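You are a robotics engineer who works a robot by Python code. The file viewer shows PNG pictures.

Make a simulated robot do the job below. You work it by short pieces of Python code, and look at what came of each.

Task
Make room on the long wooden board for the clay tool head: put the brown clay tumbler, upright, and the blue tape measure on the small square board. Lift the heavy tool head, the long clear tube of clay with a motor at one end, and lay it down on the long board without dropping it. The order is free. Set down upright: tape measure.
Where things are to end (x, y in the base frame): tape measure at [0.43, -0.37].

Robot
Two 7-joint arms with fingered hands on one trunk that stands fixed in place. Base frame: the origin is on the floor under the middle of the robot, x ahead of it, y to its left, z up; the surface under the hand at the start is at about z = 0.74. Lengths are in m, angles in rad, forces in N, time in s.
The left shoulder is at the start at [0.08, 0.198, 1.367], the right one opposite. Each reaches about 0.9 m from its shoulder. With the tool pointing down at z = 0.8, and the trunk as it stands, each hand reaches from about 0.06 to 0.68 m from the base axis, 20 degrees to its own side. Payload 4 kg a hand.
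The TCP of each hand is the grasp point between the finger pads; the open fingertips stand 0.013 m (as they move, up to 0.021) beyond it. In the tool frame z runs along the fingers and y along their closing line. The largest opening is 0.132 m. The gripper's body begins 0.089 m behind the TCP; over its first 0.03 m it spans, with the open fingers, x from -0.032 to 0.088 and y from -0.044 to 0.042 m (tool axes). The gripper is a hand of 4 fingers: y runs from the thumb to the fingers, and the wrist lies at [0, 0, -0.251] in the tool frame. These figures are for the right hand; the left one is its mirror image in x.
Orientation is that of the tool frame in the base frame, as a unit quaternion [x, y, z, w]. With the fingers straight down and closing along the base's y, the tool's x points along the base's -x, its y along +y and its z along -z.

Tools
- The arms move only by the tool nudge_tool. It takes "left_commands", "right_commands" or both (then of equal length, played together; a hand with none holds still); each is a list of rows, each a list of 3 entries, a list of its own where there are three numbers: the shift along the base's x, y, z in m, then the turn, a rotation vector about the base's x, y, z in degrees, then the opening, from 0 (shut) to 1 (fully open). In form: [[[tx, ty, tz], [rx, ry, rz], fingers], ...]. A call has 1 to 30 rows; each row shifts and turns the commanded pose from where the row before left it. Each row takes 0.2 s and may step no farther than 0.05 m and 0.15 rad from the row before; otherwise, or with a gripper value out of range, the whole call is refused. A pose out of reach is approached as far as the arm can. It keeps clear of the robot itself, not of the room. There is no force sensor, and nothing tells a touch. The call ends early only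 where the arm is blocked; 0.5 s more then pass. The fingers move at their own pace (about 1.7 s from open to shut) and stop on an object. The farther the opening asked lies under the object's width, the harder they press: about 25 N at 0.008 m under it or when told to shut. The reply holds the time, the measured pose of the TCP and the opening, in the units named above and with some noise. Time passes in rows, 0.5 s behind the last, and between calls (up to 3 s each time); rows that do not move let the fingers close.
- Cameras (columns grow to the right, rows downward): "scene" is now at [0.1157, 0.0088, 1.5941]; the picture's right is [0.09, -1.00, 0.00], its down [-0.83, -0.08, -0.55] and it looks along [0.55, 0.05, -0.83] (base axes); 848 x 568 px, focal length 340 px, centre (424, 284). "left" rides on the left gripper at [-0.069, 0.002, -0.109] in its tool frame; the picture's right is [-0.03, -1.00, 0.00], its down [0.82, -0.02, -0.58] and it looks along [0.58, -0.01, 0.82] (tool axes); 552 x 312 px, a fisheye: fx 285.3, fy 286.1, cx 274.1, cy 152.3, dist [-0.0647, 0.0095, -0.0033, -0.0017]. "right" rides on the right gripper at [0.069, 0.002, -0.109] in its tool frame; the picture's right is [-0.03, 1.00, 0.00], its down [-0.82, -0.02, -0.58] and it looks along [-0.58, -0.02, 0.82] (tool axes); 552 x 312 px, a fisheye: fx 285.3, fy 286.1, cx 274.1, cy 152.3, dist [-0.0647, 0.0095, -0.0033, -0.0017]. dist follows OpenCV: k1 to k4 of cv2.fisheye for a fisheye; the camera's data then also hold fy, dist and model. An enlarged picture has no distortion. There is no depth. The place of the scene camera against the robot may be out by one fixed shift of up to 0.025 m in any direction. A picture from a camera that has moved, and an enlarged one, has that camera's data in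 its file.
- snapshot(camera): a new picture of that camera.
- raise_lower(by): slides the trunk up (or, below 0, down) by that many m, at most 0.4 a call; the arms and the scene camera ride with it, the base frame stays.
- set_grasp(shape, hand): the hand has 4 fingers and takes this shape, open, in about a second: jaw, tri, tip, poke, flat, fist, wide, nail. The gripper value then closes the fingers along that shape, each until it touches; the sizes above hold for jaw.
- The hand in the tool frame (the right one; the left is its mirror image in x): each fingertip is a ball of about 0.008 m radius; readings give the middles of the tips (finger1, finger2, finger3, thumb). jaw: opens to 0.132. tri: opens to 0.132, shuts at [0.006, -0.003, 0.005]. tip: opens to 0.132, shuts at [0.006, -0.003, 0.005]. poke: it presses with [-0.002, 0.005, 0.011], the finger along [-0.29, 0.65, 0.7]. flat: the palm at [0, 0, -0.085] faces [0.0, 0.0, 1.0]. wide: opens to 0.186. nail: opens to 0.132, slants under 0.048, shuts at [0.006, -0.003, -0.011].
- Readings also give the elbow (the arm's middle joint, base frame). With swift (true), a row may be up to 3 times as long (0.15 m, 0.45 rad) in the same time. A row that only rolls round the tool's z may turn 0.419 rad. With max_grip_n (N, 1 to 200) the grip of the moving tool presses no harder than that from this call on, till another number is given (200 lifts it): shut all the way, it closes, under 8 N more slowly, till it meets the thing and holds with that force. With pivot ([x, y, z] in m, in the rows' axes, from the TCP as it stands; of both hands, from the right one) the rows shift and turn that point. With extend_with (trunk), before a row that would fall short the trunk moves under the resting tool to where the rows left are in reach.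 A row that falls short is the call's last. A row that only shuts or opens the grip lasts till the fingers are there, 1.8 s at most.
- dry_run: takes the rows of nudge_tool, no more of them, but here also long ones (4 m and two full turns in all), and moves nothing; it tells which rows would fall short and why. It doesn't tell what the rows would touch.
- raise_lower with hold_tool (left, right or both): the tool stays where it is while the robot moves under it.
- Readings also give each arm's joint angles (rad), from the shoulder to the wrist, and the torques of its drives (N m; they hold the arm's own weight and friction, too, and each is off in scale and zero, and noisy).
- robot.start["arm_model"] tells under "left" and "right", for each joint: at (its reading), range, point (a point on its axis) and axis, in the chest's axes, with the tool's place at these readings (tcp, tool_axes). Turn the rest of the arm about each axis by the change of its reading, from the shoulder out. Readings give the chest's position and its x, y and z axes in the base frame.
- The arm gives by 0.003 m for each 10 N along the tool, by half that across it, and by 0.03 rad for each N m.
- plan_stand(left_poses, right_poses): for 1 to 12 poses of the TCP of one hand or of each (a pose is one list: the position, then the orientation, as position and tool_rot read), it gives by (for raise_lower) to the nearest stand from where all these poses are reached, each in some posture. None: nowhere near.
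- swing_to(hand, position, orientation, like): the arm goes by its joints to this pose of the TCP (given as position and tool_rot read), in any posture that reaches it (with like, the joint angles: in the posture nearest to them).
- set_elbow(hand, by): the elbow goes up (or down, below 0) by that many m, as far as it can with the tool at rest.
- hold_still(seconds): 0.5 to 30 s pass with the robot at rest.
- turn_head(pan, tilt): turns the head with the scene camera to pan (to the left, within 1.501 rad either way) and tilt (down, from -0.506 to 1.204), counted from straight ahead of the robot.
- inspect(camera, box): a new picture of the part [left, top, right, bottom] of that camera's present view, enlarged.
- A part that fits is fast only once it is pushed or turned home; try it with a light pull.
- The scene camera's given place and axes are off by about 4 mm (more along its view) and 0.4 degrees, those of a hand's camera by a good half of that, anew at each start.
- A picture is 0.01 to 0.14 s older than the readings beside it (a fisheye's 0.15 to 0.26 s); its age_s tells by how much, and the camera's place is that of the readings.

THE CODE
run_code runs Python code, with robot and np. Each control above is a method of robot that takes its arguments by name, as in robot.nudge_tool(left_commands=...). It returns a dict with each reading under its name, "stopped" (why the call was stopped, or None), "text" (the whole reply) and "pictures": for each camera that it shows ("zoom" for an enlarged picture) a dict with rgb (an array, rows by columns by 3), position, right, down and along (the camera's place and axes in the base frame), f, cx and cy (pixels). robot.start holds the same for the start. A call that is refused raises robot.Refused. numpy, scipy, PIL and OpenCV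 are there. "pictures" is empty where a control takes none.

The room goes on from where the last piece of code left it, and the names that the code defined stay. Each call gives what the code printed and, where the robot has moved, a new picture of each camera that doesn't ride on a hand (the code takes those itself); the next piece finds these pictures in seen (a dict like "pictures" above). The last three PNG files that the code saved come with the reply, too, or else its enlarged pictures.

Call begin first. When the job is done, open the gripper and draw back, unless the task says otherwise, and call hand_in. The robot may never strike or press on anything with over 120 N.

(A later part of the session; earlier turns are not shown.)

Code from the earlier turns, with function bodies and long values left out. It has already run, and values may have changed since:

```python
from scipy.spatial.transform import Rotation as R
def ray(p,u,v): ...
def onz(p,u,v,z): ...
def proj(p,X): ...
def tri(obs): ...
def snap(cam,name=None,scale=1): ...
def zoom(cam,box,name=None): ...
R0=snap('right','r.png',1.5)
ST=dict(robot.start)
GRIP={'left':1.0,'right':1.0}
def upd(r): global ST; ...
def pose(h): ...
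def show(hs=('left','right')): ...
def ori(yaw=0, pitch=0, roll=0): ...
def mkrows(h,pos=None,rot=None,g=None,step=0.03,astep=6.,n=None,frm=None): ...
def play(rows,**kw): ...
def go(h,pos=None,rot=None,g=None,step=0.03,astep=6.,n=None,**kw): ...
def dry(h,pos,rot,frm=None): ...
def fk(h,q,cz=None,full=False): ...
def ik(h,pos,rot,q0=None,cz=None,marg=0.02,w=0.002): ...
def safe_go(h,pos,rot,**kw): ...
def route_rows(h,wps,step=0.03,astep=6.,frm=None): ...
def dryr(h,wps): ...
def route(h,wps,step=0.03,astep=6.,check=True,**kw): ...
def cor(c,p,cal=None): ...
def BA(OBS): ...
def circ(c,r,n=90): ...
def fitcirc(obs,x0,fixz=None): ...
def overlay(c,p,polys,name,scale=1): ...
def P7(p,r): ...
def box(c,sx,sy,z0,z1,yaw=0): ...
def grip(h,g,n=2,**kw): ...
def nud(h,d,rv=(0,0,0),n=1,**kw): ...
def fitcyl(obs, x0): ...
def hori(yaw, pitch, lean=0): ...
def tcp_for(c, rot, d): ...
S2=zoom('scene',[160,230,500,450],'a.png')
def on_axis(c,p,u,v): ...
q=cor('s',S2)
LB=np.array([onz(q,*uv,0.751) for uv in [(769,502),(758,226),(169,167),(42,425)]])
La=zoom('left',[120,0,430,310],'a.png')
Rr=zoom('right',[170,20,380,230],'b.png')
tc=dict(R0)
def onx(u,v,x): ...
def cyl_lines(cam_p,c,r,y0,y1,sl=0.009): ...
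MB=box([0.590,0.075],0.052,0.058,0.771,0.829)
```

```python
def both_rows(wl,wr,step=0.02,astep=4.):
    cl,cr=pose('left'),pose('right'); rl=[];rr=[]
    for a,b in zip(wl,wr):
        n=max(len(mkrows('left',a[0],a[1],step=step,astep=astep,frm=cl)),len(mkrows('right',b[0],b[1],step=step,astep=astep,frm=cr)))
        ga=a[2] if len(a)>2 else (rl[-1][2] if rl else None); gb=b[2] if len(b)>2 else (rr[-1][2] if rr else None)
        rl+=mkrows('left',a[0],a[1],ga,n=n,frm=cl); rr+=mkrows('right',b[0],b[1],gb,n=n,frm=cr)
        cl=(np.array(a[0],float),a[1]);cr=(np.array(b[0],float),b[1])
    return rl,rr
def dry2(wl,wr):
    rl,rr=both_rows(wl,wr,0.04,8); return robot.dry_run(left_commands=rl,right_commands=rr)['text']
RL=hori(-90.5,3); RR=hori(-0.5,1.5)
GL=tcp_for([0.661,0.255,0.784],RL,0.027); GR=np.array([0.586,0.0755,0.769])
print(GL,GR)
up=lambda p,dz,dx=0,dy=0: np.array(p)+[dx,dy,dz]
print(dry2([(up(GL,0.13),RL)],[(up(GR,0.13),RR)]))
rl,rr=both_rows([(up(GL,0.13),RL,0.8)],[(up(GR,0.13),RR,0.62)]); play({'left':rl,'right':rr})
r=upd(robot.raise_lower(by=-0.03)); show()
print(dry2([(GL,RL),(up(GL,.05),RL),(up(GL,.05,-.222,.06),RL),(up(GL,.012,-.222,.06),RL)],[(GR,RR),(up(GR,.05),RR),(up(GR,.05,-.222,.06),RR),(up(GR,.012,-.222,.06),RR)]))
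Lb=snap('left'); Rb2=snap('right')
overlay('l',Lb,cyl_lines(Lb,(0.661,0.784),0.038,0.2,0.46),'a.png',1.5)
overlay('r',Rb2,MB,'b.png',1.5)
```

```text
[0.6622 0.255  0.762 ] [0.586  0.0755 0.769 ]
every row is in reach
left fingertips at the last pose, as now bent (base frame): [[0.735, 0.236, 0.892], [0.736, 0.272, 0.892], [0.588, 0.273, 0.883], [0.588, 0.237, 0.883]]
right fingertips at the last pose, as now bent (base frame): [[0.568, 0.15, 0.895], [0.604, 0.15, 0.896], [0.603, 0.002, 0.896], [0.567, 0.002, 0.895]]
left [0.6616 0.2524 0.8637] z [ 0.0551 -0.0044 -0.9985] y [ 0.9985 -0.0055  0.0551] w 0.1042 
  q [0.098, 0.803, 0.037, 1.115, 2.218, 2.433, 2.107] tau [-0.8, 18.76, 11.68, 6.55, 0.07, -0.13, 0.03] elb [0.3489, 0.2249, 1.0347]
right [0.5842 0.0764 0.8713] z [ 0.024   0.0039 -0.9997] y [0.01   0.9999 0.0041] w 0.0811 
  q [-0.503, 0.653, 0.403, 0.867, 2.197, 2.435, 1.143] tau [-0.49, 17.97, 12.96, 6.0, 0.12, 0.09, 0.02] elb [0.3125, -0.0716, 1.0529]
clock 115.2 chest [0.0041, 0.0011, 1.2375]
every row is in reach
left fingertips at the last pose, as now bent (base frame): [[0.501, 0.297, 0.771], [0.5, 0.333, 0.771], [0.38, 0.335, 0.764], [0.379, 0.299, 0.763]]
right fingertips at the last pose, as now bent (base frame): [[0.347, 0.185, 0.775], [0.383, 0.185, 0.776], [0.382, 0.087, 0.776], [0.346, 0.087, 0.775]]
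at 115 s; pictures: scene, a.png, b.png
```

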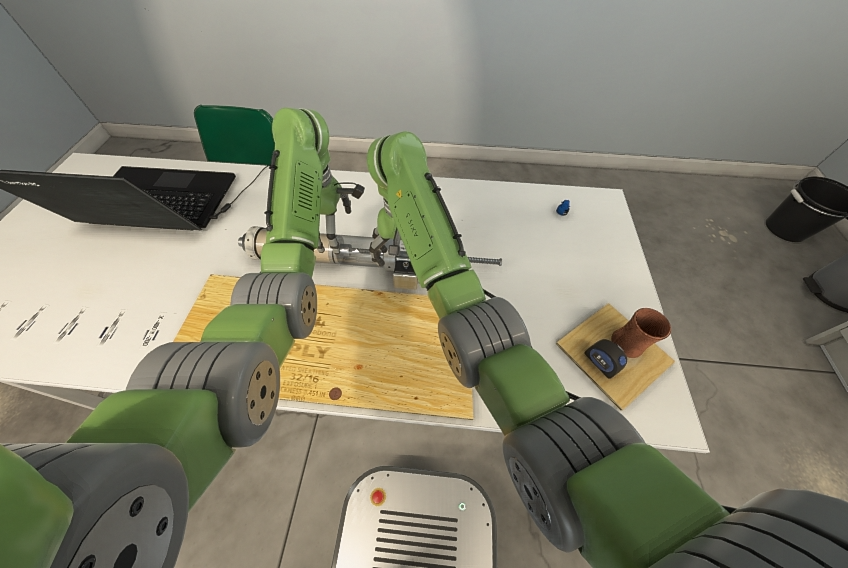

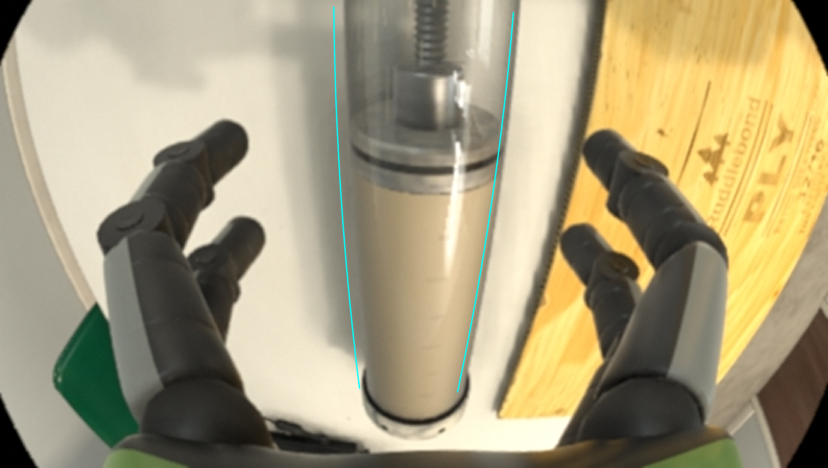

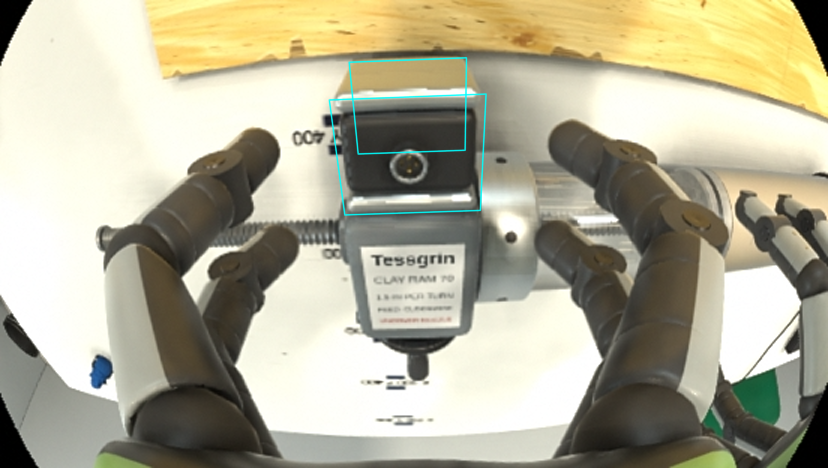

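```python
GL=GL+[-0.002,0,0]
rl,rr=both_rows([(up(GL,0.06),RL),(up(GL,0.012),RL)],[(up(GR,0.07),RR),(up(GR,0.04),RR)],step=0.012); play({'left':rl,'right':rr})
upd(robot.hold_still(seconds=0.5)); show()
Lb=snap('left'); Rb2=zoom('right',[150,20,400,270])
overlay('l',Lb,cyl_lines(Lb,(0.661,0.784),0.038,0.2,0.46),'a.png',1.5)
overlay('r',Rb2,MB,'b.png',1.5)
```

```text
left [0.6591 0.2537 0.7721] z [ 0.0523  0.0013 -0.9986] y [ 0.9986 -0.0057  0.0523] w 0.1042 
  q [0.098, 0.803, -0.094, 1.007, 2.459, 2.04, 2.353] tau [-0.68, 18.69, 11.86, 7.27, 0.02, -0.04, -0.05] elb [0.3371, 0.2247, 1.0175]
right [0.5871 0.0759 0.8079] z [ 0.032  -0.0061 -0.9995] y [ 0.0081  1.     -0.0059] w 0.0811 
  q [-0.503, 0.67, 0.244, 0.873, 2.351, 2.19, 1.307] tau [-0.42, 17.54, 13.04, 5.97, 0.05, 0.2, -0.04] elb [0.3064, -0.0708, 1.034]
clock 117.9 chest [0.0043, 0.0012, 1.2375]
at 118 s; pictures: scene, a.png, b.png
```

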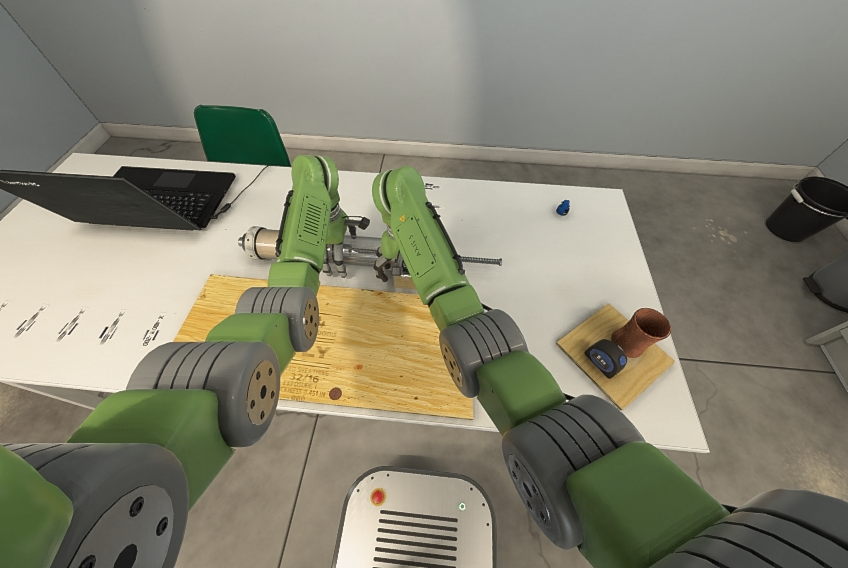

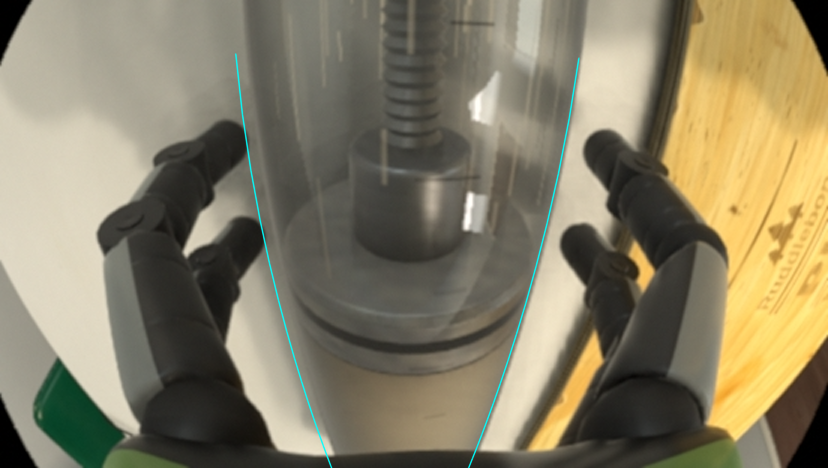

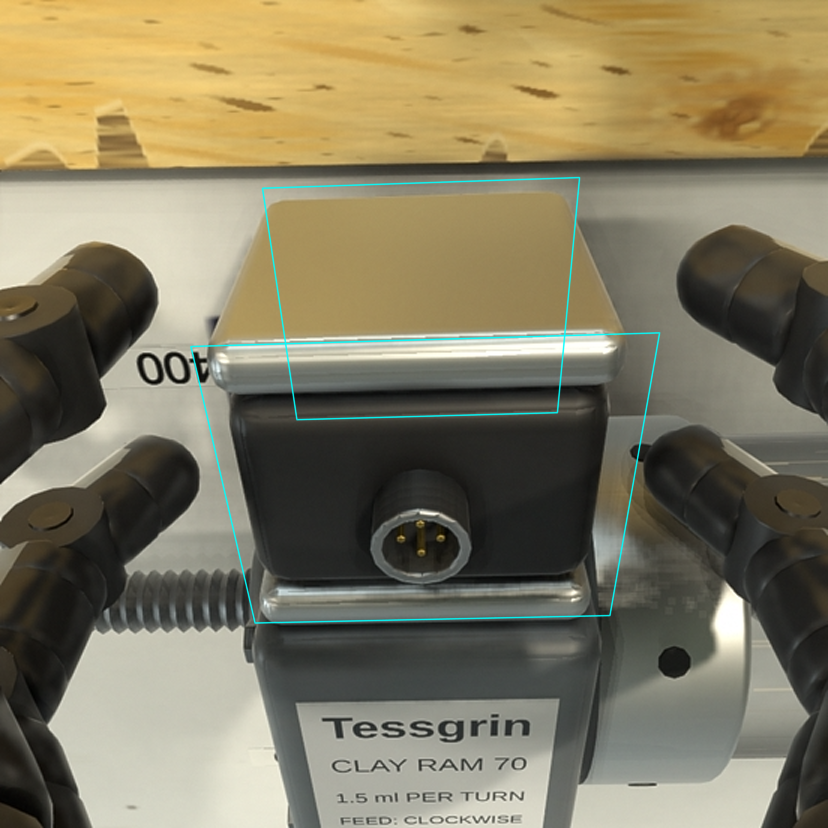

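```python
def pr():
    print('L',ST['left_position'],ST['left_joint torques'],ST['left_width'],'| R',ST['right_position'],ST['right_joint torques'],ST['right_width'])
def nud2(dl,dr,n=1,rl=(0,0,0),rr=(0,0,0),**kw):
    return play({'left':[[(np.array(dl)/n).tolist(),(np.array(rl)/n).tolist(),GRIP['left']]]*n,'right':[[(np.array(dr)/n).tolist(),(np.array(rr)/n).tolist(),GRIP['right']]]*n},**kw)
GRIP['left']=0.72;GRIP['right']=0.57
pr()
for i in range(4):
    nud2([0.0003,0.0003,-0.0027],[0,-0.0002,-0.0098],n=2); pr()
upd(robot.hold_still(seconds=0.5)); show()
Lb=snap('left','a.png',1.5); Rb2=snap('right','b.png',1.5)
```

```text
L [0.6591, 0.2537, 0.7721] [-0.68, 18.69, 11.86, 7.27, 0.02, -0.04, -0.05] 0.1042 | R [0.5871, 0.0759, 0.8079] [-0.42, 17.54, 13.04, 5.97, 0.05, 0.2, -0.04] 0.0811
L [0.6594, 0.2556, 0.7695] [-0.12, 18.52, 12.45, 7.45, 0.06, -0.08, -0.07] 0.0906 | R [0.5863, 0.0742, 0.7981] [-0.51, 17.14, 13.34, 5.96, -0.01, 0.19, -0.06] 0.0744
L [0.6596, 0.2561, 0.7677] [-0.75, 18.57, 12.17, 7.23, 0.03, -0.08, -0.02] 0.0945 | R [0.5877, 0.0741, 0.79] [-0.37, 17.3, 13.04, 6.35, 0.0, 0.19, -0.05] 0.0745
L [0.6598, 0.2558, 0.7645] [-0.49, 18.72, 12.2, 7.44, 0.02, -0.09, -0.04] 0.0945 | R [0.5863, 0.074, 0.7796] [-0.56, 17.5, 13.13, 6.25, 0.03, 0.19, -0.04] 0.0745
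L [0.6596, 0.2564, 0.7623] [-0.61, 18.9, 11.94, 6.72, 0.03, -0.11, -0.03] 0.0945 | R [0.5859, 0.0737, 0.7686] [-0.54, 17.42, 13.53, 6.17, -0.03, 0.24, -0.1] 0.0745
left [0.6596 0.2564 0.7624] z [ 0.0523  0.0013 -0.9986] y [ 0.9986 -0.0057  0.0523] w 0.0945 
  q [0.099, 0.817, -0.11, 0.972, 2.489, 1.984, 2.381] tau [-0.68, 18.48, 12.0, 7.19, 0.09, -0.06, -0.04] elb [0.337, 0.2245, 1.0188]
right [0.5857 0.0736 0.7685] z [ 0.03   -0.0061 -0.9995] y [ 0.0081  1.     -0.0059] w 0.0745 
  q [-0.503, 0.696, 0.152, 0.833, 2.443, 2.028, 1.403] tau [-0.55, 18.03, 12.77, 5.7, 0.03, 0.19, -0.06] elb [0.3052, -0.0722, 1.0263]
clock 122.5 chest [0.0043, 0.0012, 1.2375]
at 122 s; pictures: scene, a.png, b.png
```

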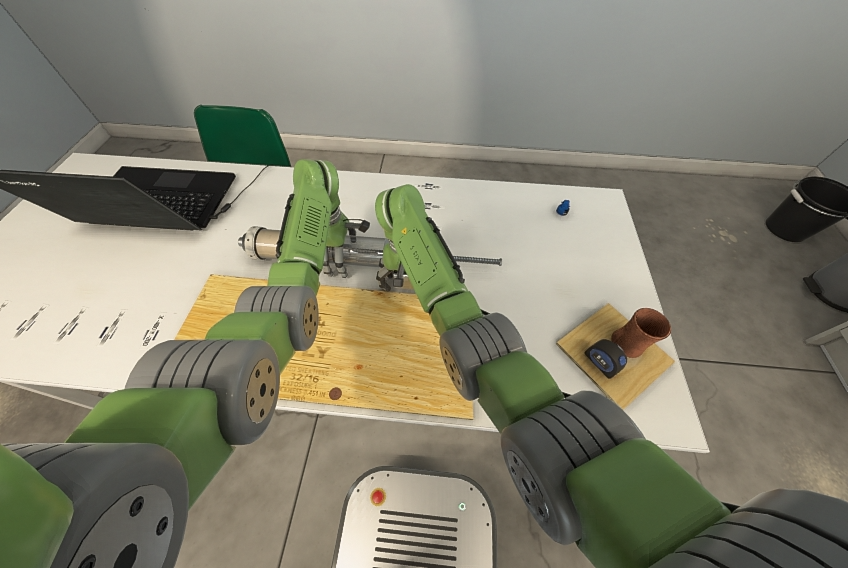

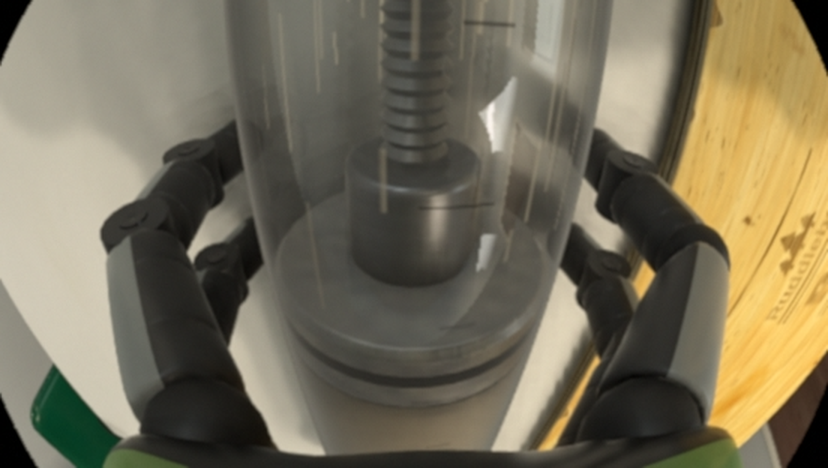

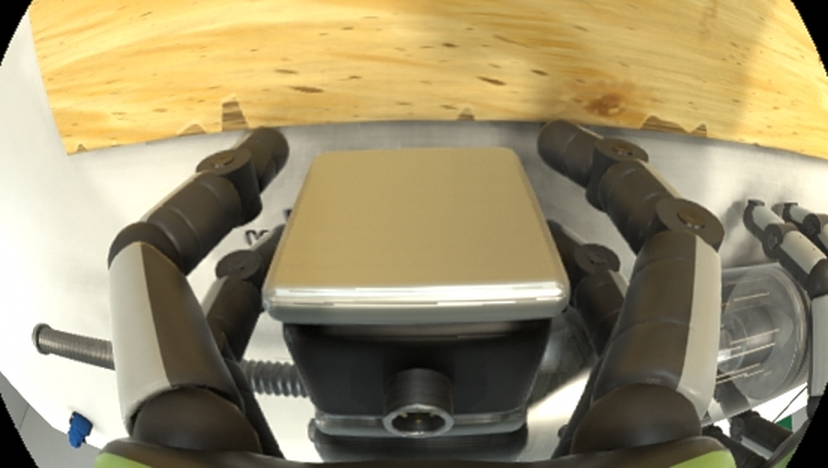

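```python
nud2([0,0,0],[0.002,0.001,0])
def avg_tau(n=4):
    T={'left':[],'right':[]}
    for i in range(n):
        upd(robot.hold_still(seconds=0.5))
        for h in T: T[h].append(ST[h+'_joint torques'])
    return {h:np.mean(T[h],0) for h in T}
TAU0=avg_tau(); print(TAU0); Q0={h:np.array(ST[h+'_joint angles']) for h in TAU0}; pr()
GRIP['left']=0.0;GRIP['right']=0.0
nud2([0,0,0],[0,0,0],n=3,max_grip_n=60)
upd(robot.hold_still(seconds=1.0)); show()
print(ST['left_fingertips'],ST['right_fingertips'])
GLc=snap('left','a.png',1.5); GRc=snap('right','b.png',1.5)
```

```text
{'left': array([-0.6375, 18.7825, 11.965 ,  7.13  ,  0.04  , -0.0425, -0.045 ]), 'right': array([-0.445, 17.91 , 12.78 ,  5.86 ,  0.03 ,  0.175, -0.055])}
L [0.6596, 0.2564, 0.7624] [-0.5, 18.99, 12.12, 7.31, 0.02, -0.01, -0.01] 0.0945 | R [0.5891, 0.0764, 0.7681] [-0.48, 17.92, 12.82, 5.79, 0.05, 0.17, -0.07] 0.0745
left [0.6605 0.2562 0.7566] z [ 0.0523 -0.0046 -0.9986] y [ 0.9985 -0.0126  0.0524] w 0.048 
  q [0.103, 0.812, -0.113, 0.974, 2.501, 1.977, 2.377] tau [-1.7, 25.55, 16.91, 10.27, 0.28, -0.42, 0.01] elb [0.3356, 0.2229, 1.0189]
right [0.5863 0.0749 0.7634] z [ 0.018  -0.0101 -0.9998] y [ 0.0081  0.9999 -0.0099] w 0.0347 
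  q [-0.503, 0.716, 0.136, 0.808, 2.452, 2.018, 1.407] tau [-1.71, 22.94, 17.49, 9.0, 0.37, -0.12, 0.06] elb [0.31, -0.0732, 1.0269]
clock 128.8 chest [0.0073, 0.001, 1.2377]
[[-0.0184, 0.0307, 0.0038], [0.0179, 0.0302, 0.0042], [0.018, -0.0262, 0.004], [-0.0176, -0.0291, 0.002]] [[0.0177, 0.0145, -0.0005], [-0.0175, 0.0151, 0.0001], [-0.0179, -0.0142, 0.0003], [0.0182, -0.023, 0.0022]]
at 129 s; pictures: scene, a.png, b.png
```

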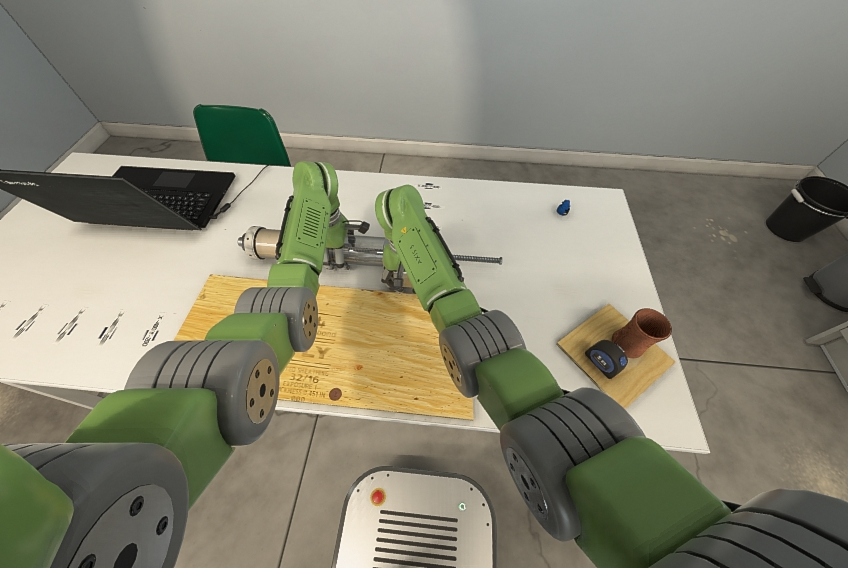

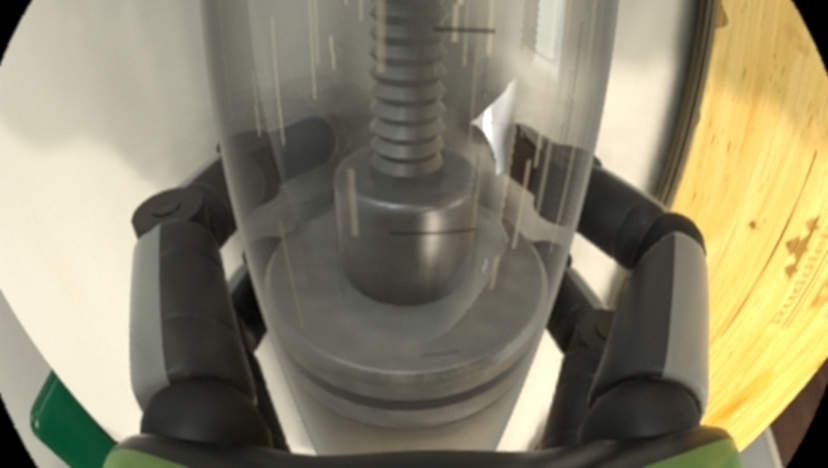

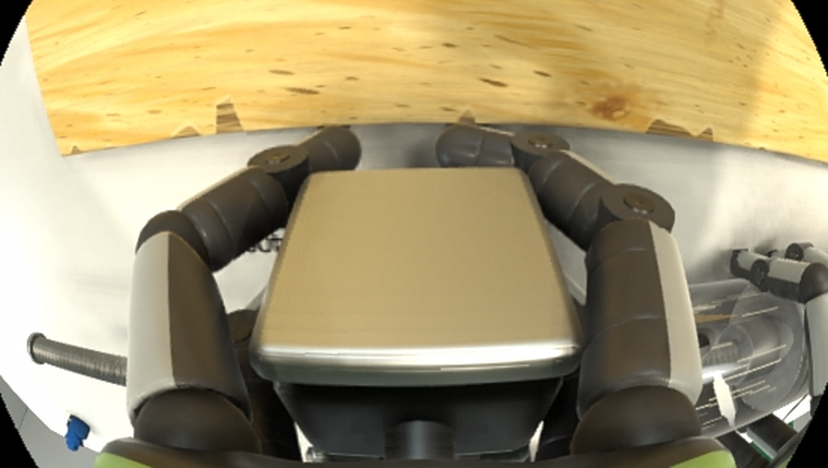

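```python
def jac(h,q):
    P,Rt=fk(h,q); J=np.zeros((6,7))
    for i in range(7):
        dq=np.array(q,float);dq[i]+=1e-5; P2,R2=fk(h,dq)
        J[:3,i]=(P2-P)/1e-5; J[3:,i]=R.from_matrix(R2@Rt.T).as_rotvec()/1e-5
    return J
def wrench(h,tau=None,t0=None):
    J=jac(h,ST[h+'_joint angles']); d=np.array(ST[h+'_joint torques'] if tau is None else tau)-(TAU0[h] if t0 is None else t0)
    w=1/np.array([.5,.6,.5,.4,.1,.1,.06])
    A=np.vstack([J.T*w[:,None],np.diag([1/30,1/30,1/100,1/3,1/3,1/3])])
    return np.linalg.lstsq(A,np.r_[d*w,np.zeros(6)],rcond=None)[0]
def prw():
    for h in('left','right'):
        p,r=pose(h); print('  ',h,p,'z',r.as_matrix()[:,2].round(3),'W',wrench(h).round(2),'w',ST[h+'_width'])
prw()
for i in range(4):
    nud2([0,0,0.003],[0,0,0.002]); print(i); prw()
print(ST['left_fingertips'],ST['right_fingertips'])
snap('left','a.png',1.5); snap('right','b.png',1.5);
```

```text
left [0.6605 0.2562 0.7566] z [ 0.052 -0.005 -0.999] W [ 7.02 -1.24  7.76  0.15  1.08  0.06] w 0.048
   right [0.5863 0.0749 0.7634] z [ 0.018 -0.01  -1.   ] W [-1.54  1.88  8.    0.23 -0.87 -0.1 ] w 0.0347
0
   left [0.6612 0.2565 0.7563] z [ 0.044 -0.004 -0.999] W [ 5.24 -0.63 15.42  0.27  1.22  0.01] w 0.0479
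   right [0.5889 0.0749 0.7671] z [ 0.012 -0.01  -1.   ] W [-0.96  0.33 11.68  0.22 -0.82 -0.09] w 0.0348
1
   left [0.6606 0.2568 0.7576] z [ 0.038 -0.007 -0.999] W [-3.24 -0.6  23.33  0.16 -0.5   0.  ] w 0.0472
   right [0.5898 0.0741 0.7675] z [ 0.012 -0.01  -1.   ] W [ 5.15  4.29  8.83  0.06  0.56 -0.07] w 0.0351
2
   left [0.662  0.2574 0.7599] z [ 0.04  -0.011 -0.999] W [ 0.9  -1.24 26.04  0.31 -0.27 -0.01] w 0.0472
   right [0.5899 0.0754 0.7717] z [ 0.012 -0.016 -1.   ] W [-0.97  2.68  8.72  0.29 -0.51 -0.07] w 0.0352
3
   left [0.6602 0.2565 0.7626] z [ 0.044 -0.013 -0.999] W [-2.72 -2.92 31.08  0.77 -0.11 -0.01] w 0.0472
   right [0.5894 0.076  0.774 ] z [ 0.016 -0.018 -1.   ] W [-4.58 -0.85  8.17  1.11 -1.69 -0.02] w 0.0353
[[-0.0176, 0.031, 0.0043], [0.0184, 0.0313, 0.0046], [0.018, -0.0262, 0.004], [-0.0188, -0.0289, 0.0031]] [[0.0177, 0.0145, -0.0005], [-0.0181, 0.0151, 0.0011], [-0.0183, -0.0128, 0.0008], [0.0185, -0.0231, 0.002]]
at 131 s; pictures: scene, a.png, b.png
```

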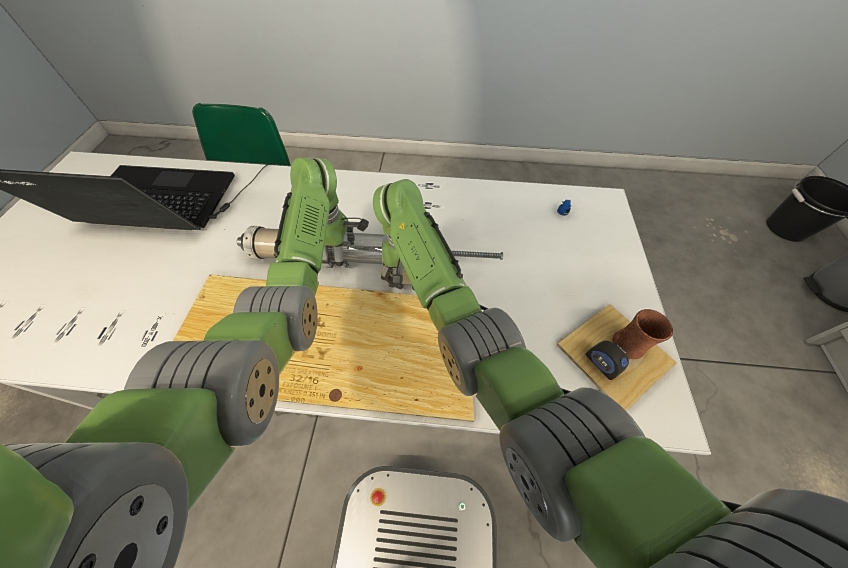

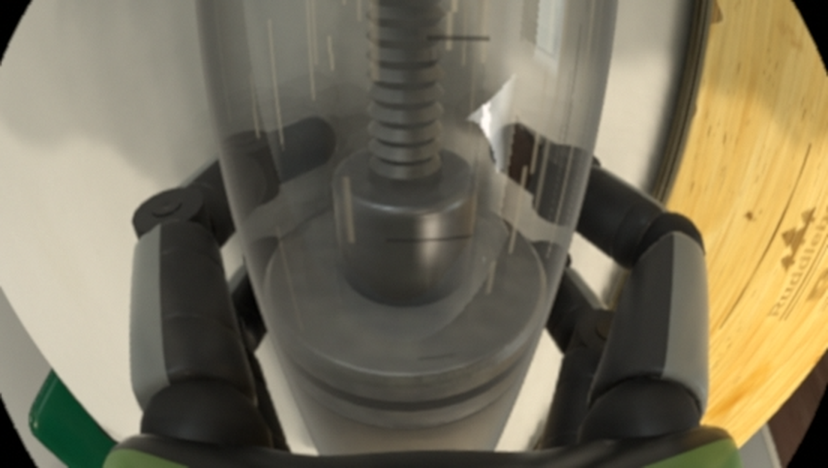

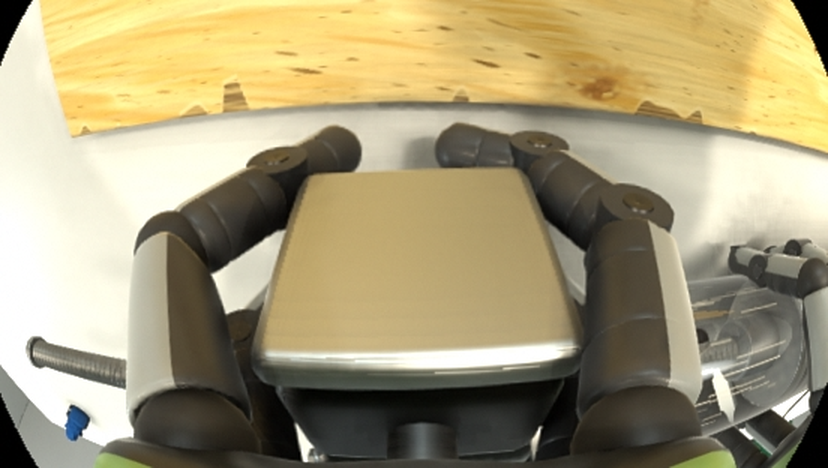

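```python
for dl,dr in ((0.004,0.001),(0.004,0.002),(0.004,0.004)):
    nud2([0,0,dl],[0,0,dr],n=2); print(dl); prw()
T=avg_tau(4); print(T)
for h in T: print(h,wrench(h,T[h]).round(2))
prw(); print(ST['chest position'])
print(ST['left_fingertips'],ST['right_fingertips'])
snap('left','a.png',1.5); snap('right','b.png',1.5); V1=zoom('scene',[220,190,520,330],'c.png')
```

```text
0.004
   left [0.6608 0.258  0.7636] z [ 0.045 -0.014 -0.999] W [-3.23 -3.52 36.07  0.45 -0.38 -0.04] w 0.0474
   right [0.59   0.0761 0.7768] z [ 0.018 -0.02  -1.   ] W [ 3.29  4.69  2.69  0.21  0.09 -0.15] w 0.0354
0.004
   left [0.6596 0.2569 0.7644] z [ 0.044 -0.013 -0.999] W [-4.38 -4.3  37.71  0.53 -0.14 -0.12] w 0.0476
   right [0.5898 0.0764 0.7786] z [ 0.02  -0.024 -1.   ] W [ 5.28  5.6   2.26  0.17  0.35 -0.21] w 0.0353
0.004
   left [0.6599 0.259  0.777 ] z [ 0.047 -0.01  -0.999] W [ 0.13 -7.81 35.48  0.33  0.44 -0.28] w 0.0471
   right [0.592  0.0776 0.7852] z [ 0.028 -0.014 -1.   ] W [ 7.09  7.   -4.46 -0.72  0.72 -0.53] w 0.0353
{'left': array([-3.245 , 40.09  , 30.255 , 18.7325,  0.94  ,  0.9875, -0.2825]), 'right': array([-1.09  , 19.0575, 13.74  ,  6.6175,  0.4425, -0.465 ,  0.3225])}
left [-3.16 -4.49 42.05  0.12  0.71 -0.23]
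right [ 3.69  4.   -2.59  0.22 -0.34 -0.37]
   left [0.6596 0.2577 0.7783] z [ 0.045 -0.    -0.999] W [-4.79 -4.57 42.15  0.19  0.26 -0.21] w 0.0472
   right [0.5909 0.0766 0.7843] z [ 0.028 -0.004 -1.   ] W [ 1.65  2.69 -1.77  0.49 -0.79 -0.36] w 0.0356
[0.0104, 0.0054, 1.2375]
[[-0.0173, 0.0322, 0.0045], [0.0184, 0.0313, 0.0046], [0.0177, -0.0246, 0.0039], [-0.018, -0.0293, 0.003]] [[0.0176, 0.0132, 0.0018], [-0.0179, 0.0135, 0.0], [-0.0183, -0.0134, 0.0004], [0.0185, -0.0233, 0.0015]]
at 136 s; pictures: scene, a.png, b.png, c.png
```

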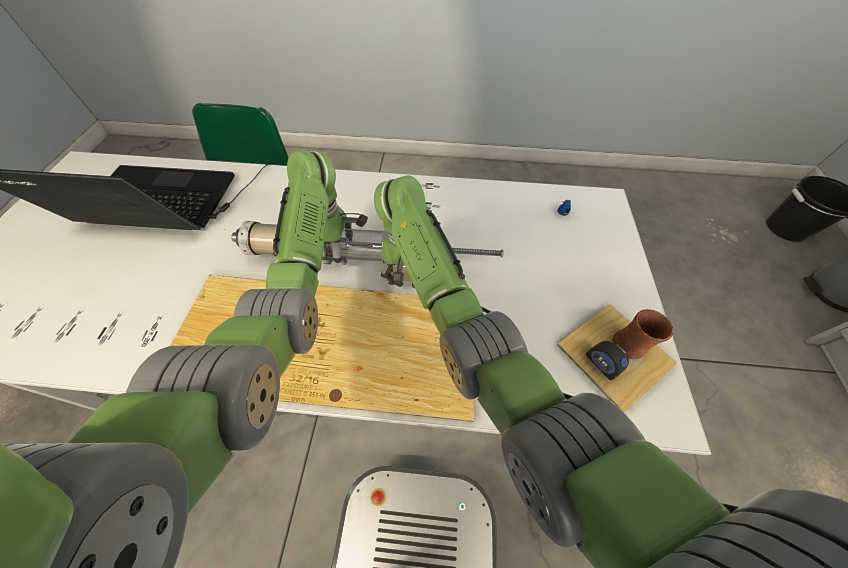

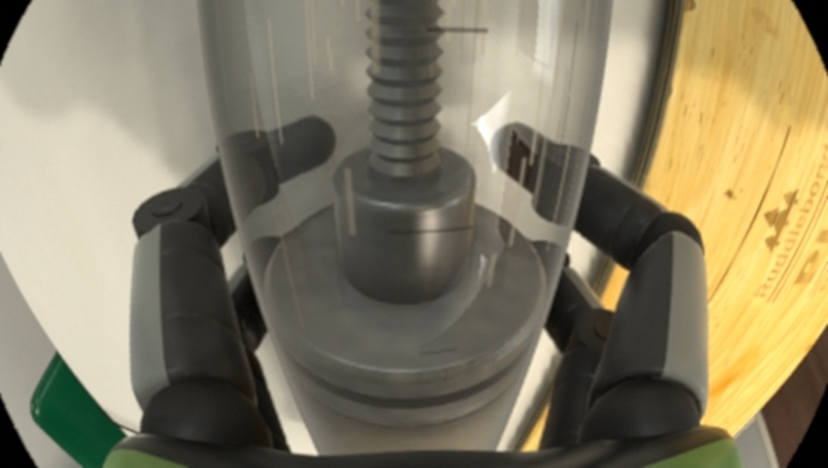

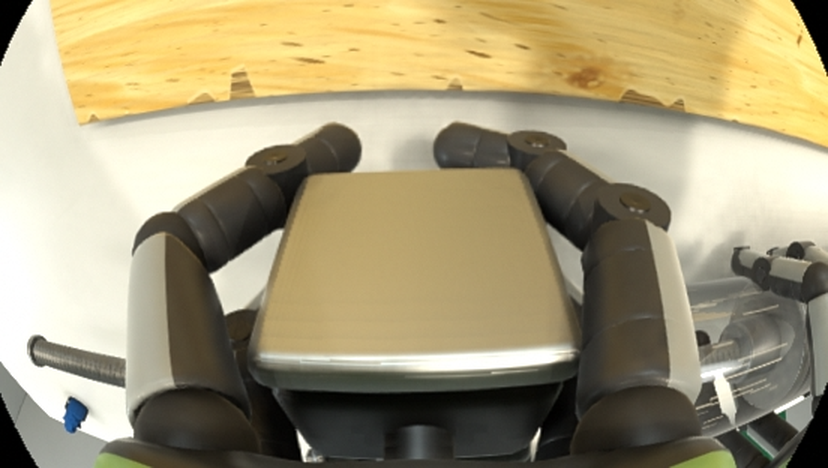

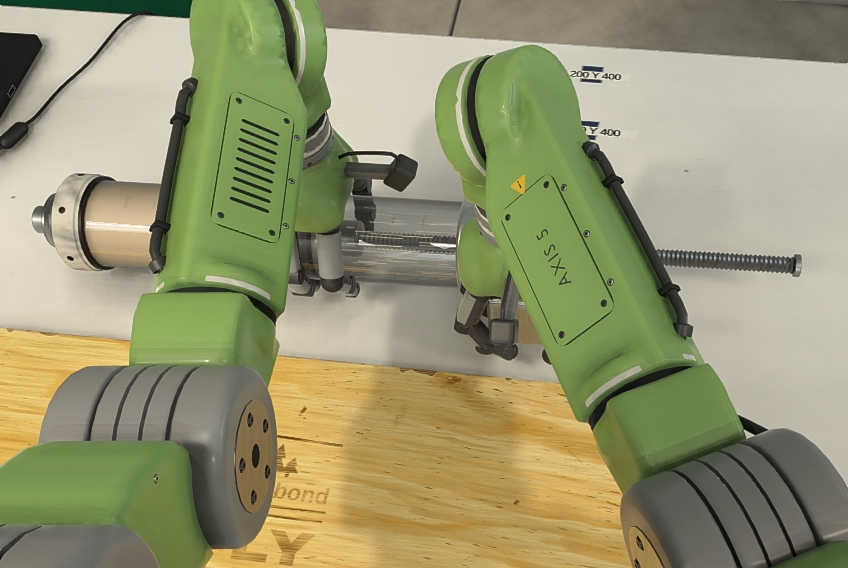

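```python
def smooth2(dl,dr,n,dry_only=False):
    s=np.sin(np.linspace(0,np.pi,n+2)[1:-1])**0.7; s/=s.sum()
    rl=[[(np.array(dl)*a).tolist(),[0,0,0],GRIP['left']] for a in s]; rr=[[(np.array(dr)*a).tolist(),[0,0,0],GRIP['right']] for a in s]
    t=robot.dry_run(left_commands=rl,right_commands=rr)['text'].split('\n')[0]
    if 'every row' not in t or dry_only: print('dry:',t); return None
    return play({'left':rl,'right':rr})
smooth2([0,0,0.02],[0,0,0.022],8); prw()
smooth2([-0.222,0.06,0],[-0.222,0.06,0],30,dry_only=True)
r=smooth2([-0.111,0.03,0],[-0.111,0.03,0],20); prw(); show()
print(ST['left_fingertips'],ST['right_fingertips'])
snap('left','a.png',1.5); snap('right','b.png',1.5);
```

```text
left [0.6598 0.2585 0.7989] z [ 0.045 -0.    -0.999] W [-5.7  -6.09 42.01  0.23 -0.16 -0.14] w 0.0464
   right [0.5908 0.0773 0.8055] z [ 0.03  -0.006 -1.   ] W [ 1.27  3.33 -0.94  0.55 -0.68 -0.26] w 0.0354
dry: every row is in reach
   left [0.5486 0.288  0.8029] z [ 0.051 -0.    -0.999] W [-13.86  -6.04  39.61   0.24  -2.06  -0.14] w 0.0466
   right [0.4793 0.1076 0.8075] z [ 0.032 -0.002 -0.999] W [-4.94 -0.72 -4.11  1.21 -1.8  -0.11] w 0.0353
left [0.5486 0.288  0.8029] z [ 0.0509 -0.0002 -0.9987] y [ 0.9987 -0.0071  0.0509] w 0.0466 
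  q [0.192, 0.319, 0.216, 1.508, 2.059, 2.632, 1.857] tau [-2.34, 31.98, 28.27, 18.44, 1.09, 1.11, -0.18] elb [0.2456, 0.2329, 0.9522]
right [0.4793 0.1076 0.8075] z [ 0.032  -0.0019 -0.9995] y [-0.004   1.     -0.0021] w 0.0353 
  q [-0.665, 0.293, 0.485, 1.175, 2.143, 2.485, 1.253] tau [-1.54, 15.63, 12.72, 5.71, 0.45, 0.09, 0.11] elb [0.2313, -0.0813, 0.9817]
clock 142.2 chest [0.0083, 0.0046, 1.2377]
[[-0.0173, 0.0322, 0.0045], [0.0184, 0.0313, 0.0046], [0.0177, -0.0246, 0.0039], [-0.0178, -0.0282, 0.0038]] [[0.0176, 0.0132, 0.0018], [-0.0181, 0.0131, 0.0002], [-0.0177, -0.0144, 0.0004], [0.0182, -0.0228, 0.0017]]
at 142 s; pictures: scene, a.png, b.png
```

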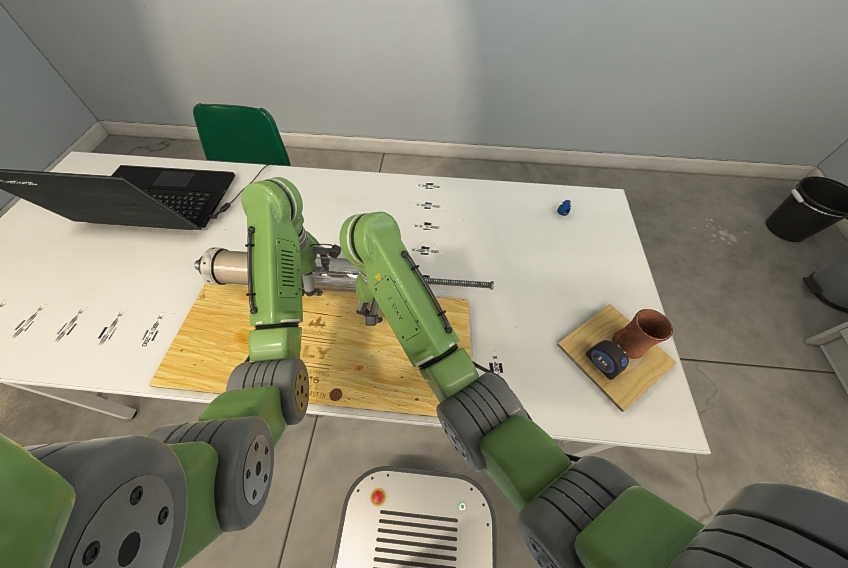

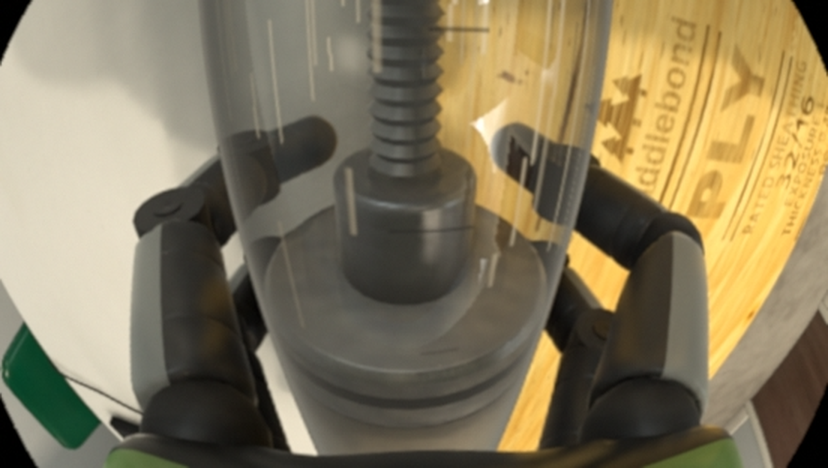

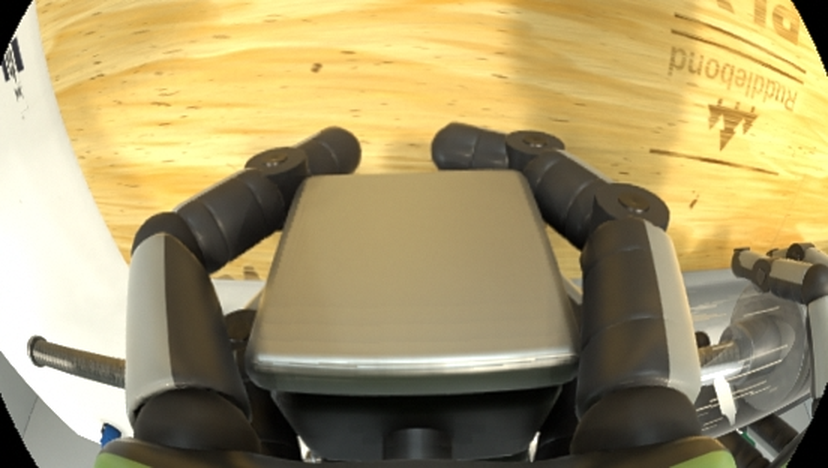

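```python
r=smooth2([-0.111,0.029,0],[-0.111,0.029,0],20); prw(); show()
print(ST['left_fingertips'],ST['right_fingertips'])
snap('left','a.png',1.5); snap('right','b.png',1.5); V2=zoom('scene',[120,230,520,450],'c.png')
```

```text
left [0.4392 0.3167 0.8042] z [ 0.052 -0.002 -0.999] W [-23.96 -13.2   37.45   1.82  -4.68   0.04] w 0.0464
   right [0.3673 0.137  0.8083] z [ 0.034 -0.002 -0.999] W [-8.41 -8.68 -8.93  3.73 -2.74  0.05] w 0.035
left [0.4392 0.3167 0.8042] z [ 0.0523 -0.0017 -0.9986] y [ 0.9986 -0.0113  0.0523] w 0.0464 
  q [0.328, -0.134, 0.522, 1.682, 2.007, 2.702, 1.658] tau [-2.49, 23.58, 27.03, 18.64, 1.15, 1.18, -0.07] elb [0.1515, 0.2225, 0.9455]
right [0.3673 0.137  0.8083] z [ 0.034  -0.0021 -0.9994] y [ 0.004   1.     -0.0019] w 0.035 
  q [-0.878, 0.115, 0.438, 1.463, 2.014, 2.639, 1.342] tau [-0.81, 12.45, 11.35, 5.65, 0.55, 0.04, 0.04] elb [0.1682, -0.0914, 0.9609]
clock 146.5 chest [0.0064, 0.0058, 1.2519]
[[-0.0174, 0.0312, 0.0048], [0.0184, 0.0313, 0.0046], [0.0177, -0.0246, 0.0039], [-0.0178, -0.0282, 0.0038]] [[0.0176, 0.0132, 0.0018], [-0.0175, 0.0126, -0.0009], [-0.0179, -0.0129, 0.0012], [0.0186, -0.022, 0.0017]]
at 147 s; pictures: scene, a.png, b.png, c.png
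```

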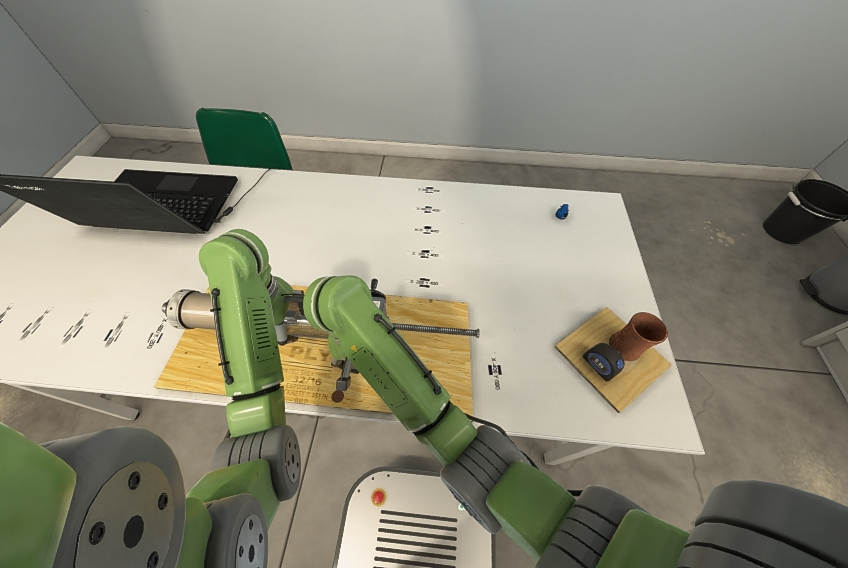

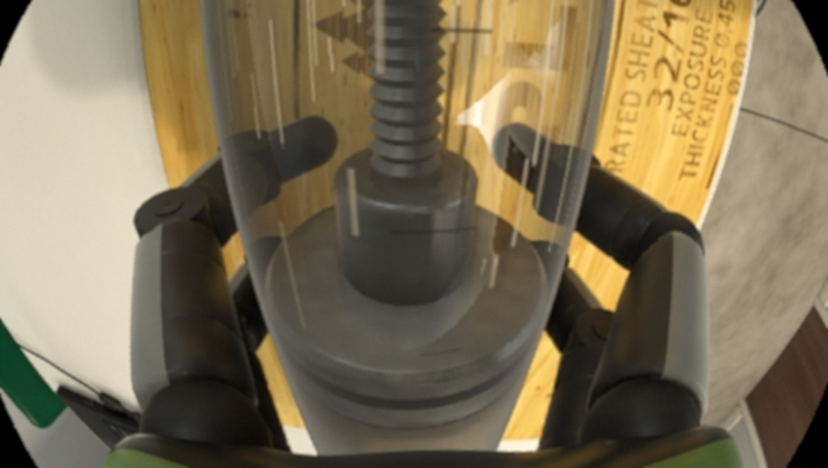

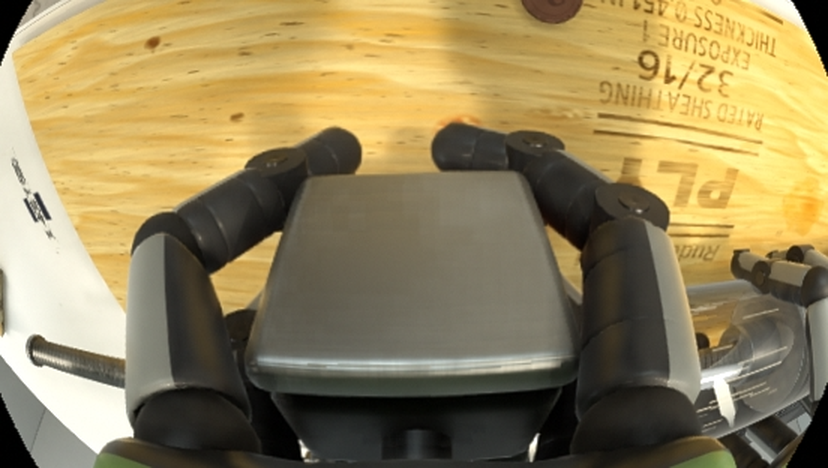

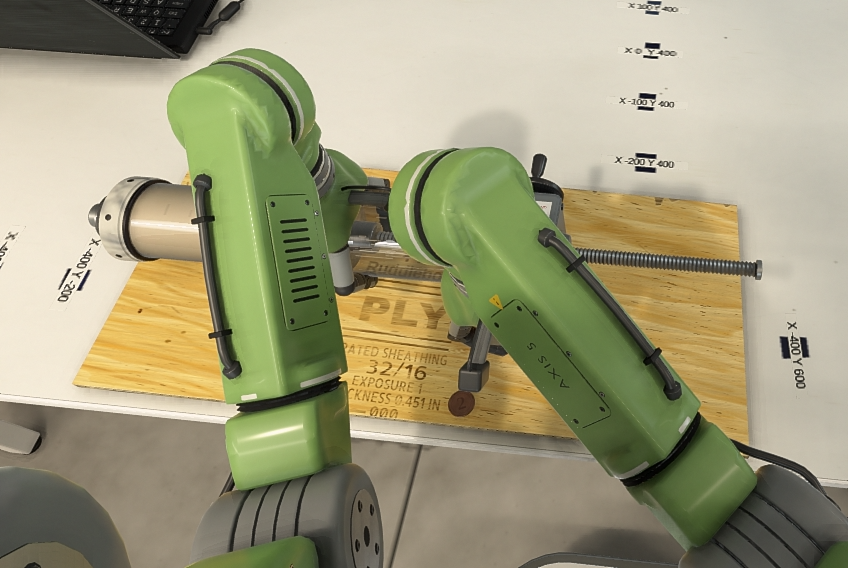

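```python
smooth2([0,0,-0.027],[0,0,-0.024],12); pr()
for i in range(9):
    nud2([0,0,-0.002],[0,0,-0.0015],n=2); pr()
    if ST['left_joint torques'][3]<10.0: break
upd(robot.hold_still(seconds=1.0)); pr(); show()
snap('left','a.png',1.5); snap('right','b.png',1.5);
```

```text
L [0.4395, 0.3162, 0.7777] [-1.56, 23.23, 25.85, 18.63, 0.44, 0.46, -0.01] 0.0464 | R [0.3683, 0.1363, 0.7826] [-0.48, 12.5, 11.72, 5.97, 0.27, 0.05, 0.06] 0.035
L [0.4395, 0.3166, 0.7765] [-1.47, 22.82, 25.23, 18.13, 0.68, 0.64, -0.05] 0.0464 | R [0.3671, 0.1365, 0.7819] [-0.61, 13.28, 11.75, 6.33, 0.43, -0.1, 0.14] 0.035
L [0.4381, 0.3168, 0.7733] [-1.49, 22.86, 24.74, 18.41, 0.88, 0.64, -0.05] 0.0464 | R [0.3676, 0.1355, 0.7791] [-0.24, 12.98, 11.55, 6.48, 0.5, -0.08, 0.15] 0.0352
L [0.4396, 0.3153, 0.7726] [-2.74, 21.53, 24.59, 18.7, 1.2, 1.09, -0.01] 0.0462 | R [0.3671, 0.1366, 0.7774] [-0.98, 13.05, 12.28, 6.48, 0.64, -0.22, 0.12] 0.0352
L [0.4385, 0.3173, 0.7699] [-1.97, 22.31, 25.22, 18.63, 0.76, 0.82, -0.01] 0.0462 | R [0.3684, 0.135, 0.7746] [-1.08, 13.55, 12.52, 6.47, 0.49, 0.01, 0.0] 0.0352
L [0.4397, 0.318, 0.7689] [-1.66, 21.73, 23.65, 17.62, 0.8, 0.69, 0.09] 0.0462 | R [0.3676, 0.1363, 0.7736] [-1.59, 13.4, 12.58, 6.78, 0.7, -0.01, 0.05] 0.0348
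L [0.439, 0.3164, 0.7689] [-1.74, 20.63, 22.62, 17.01, 0.67, 0.33, 0.1] 0.0462 | R [0.3676, 0.1365, 0.7725] [-0.19, 10.35, 10.35, 5.43, 0.25, 0.28, 0.11] 0.0351
L [0.4388, 0.3163, 0.7687] [-0.06, 20.17, 21.62, 16.12, -0.02, -0.2, 0.09] 0.0462 | R [0.367, 0.1348, 0.7719] [-0.14, 9.3, 9.38, 5.19, 0.14, 0.15, 0.12] 0.0351
L [0.439, 0.3155, 0.7665] [-1.03, 17.92, 19.49, 14.81, 0.45, 0.27, 0.04] 0.0462 | R [0.3672, 0.1338, 0.7699] [-0.19, 9.3, 8.62, 4.5, 0.21, 0.22, 0.13] 0.0351
L [0.4386, 0.3155, 0.766] [-1.2, 15.05, 16.63, 13.07, 0.49, 0.84, 0.12] 0.0462 | R [0.3674, 0.1355, 0.7687] [-0.03, 10.14, 9.41, 4.7, 0.32, -0.13, 0.09] 0.0349
L [0.4386, 0.3155, 0.766] [-1.31, 14.88, 16.97, 12.64, 0.33, 0.84, 0.02] 0.0462 | R [0.3674, 0.1355, 0.7687] [0.04, 10.59, 9.43, 4.59, 0.34, -0.01, 0.1] 0.0349
left [0.4386 0.3155 0.766 ] z [ 0.0706 -0.0032 -0.9975] y [ 0.9974 -0.0112  0.0706] w 0.0462 
  q [0.333, -0.086, 0.339, 1.724, 2.215, 2.457, 1.854] tau [-1.31, 14.88, 16.97, 12.64, 0.33, 0.84, 0.02] elb [0.1391, 0.22, 0.9328]
right [0.3674 0.1355 0.7687] z [ 0.044  -0.0061 -0.999 ] y [ 0.0041  1.     -0.0059] w 0.0349 
  q [-0.883, 0.152, 0.295, 1.471, 2.169, 2.429, 1.513] tau [0.04, 10.59, 9.43, 4.59, 0.34, -0.01, 0.1] elb [0.1615, -0.099, 0.95]
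clock 157.6 chest [0.0023, 0.0032, 1.2534]
at 158 s; pictures: scene, a.png, b.png
```

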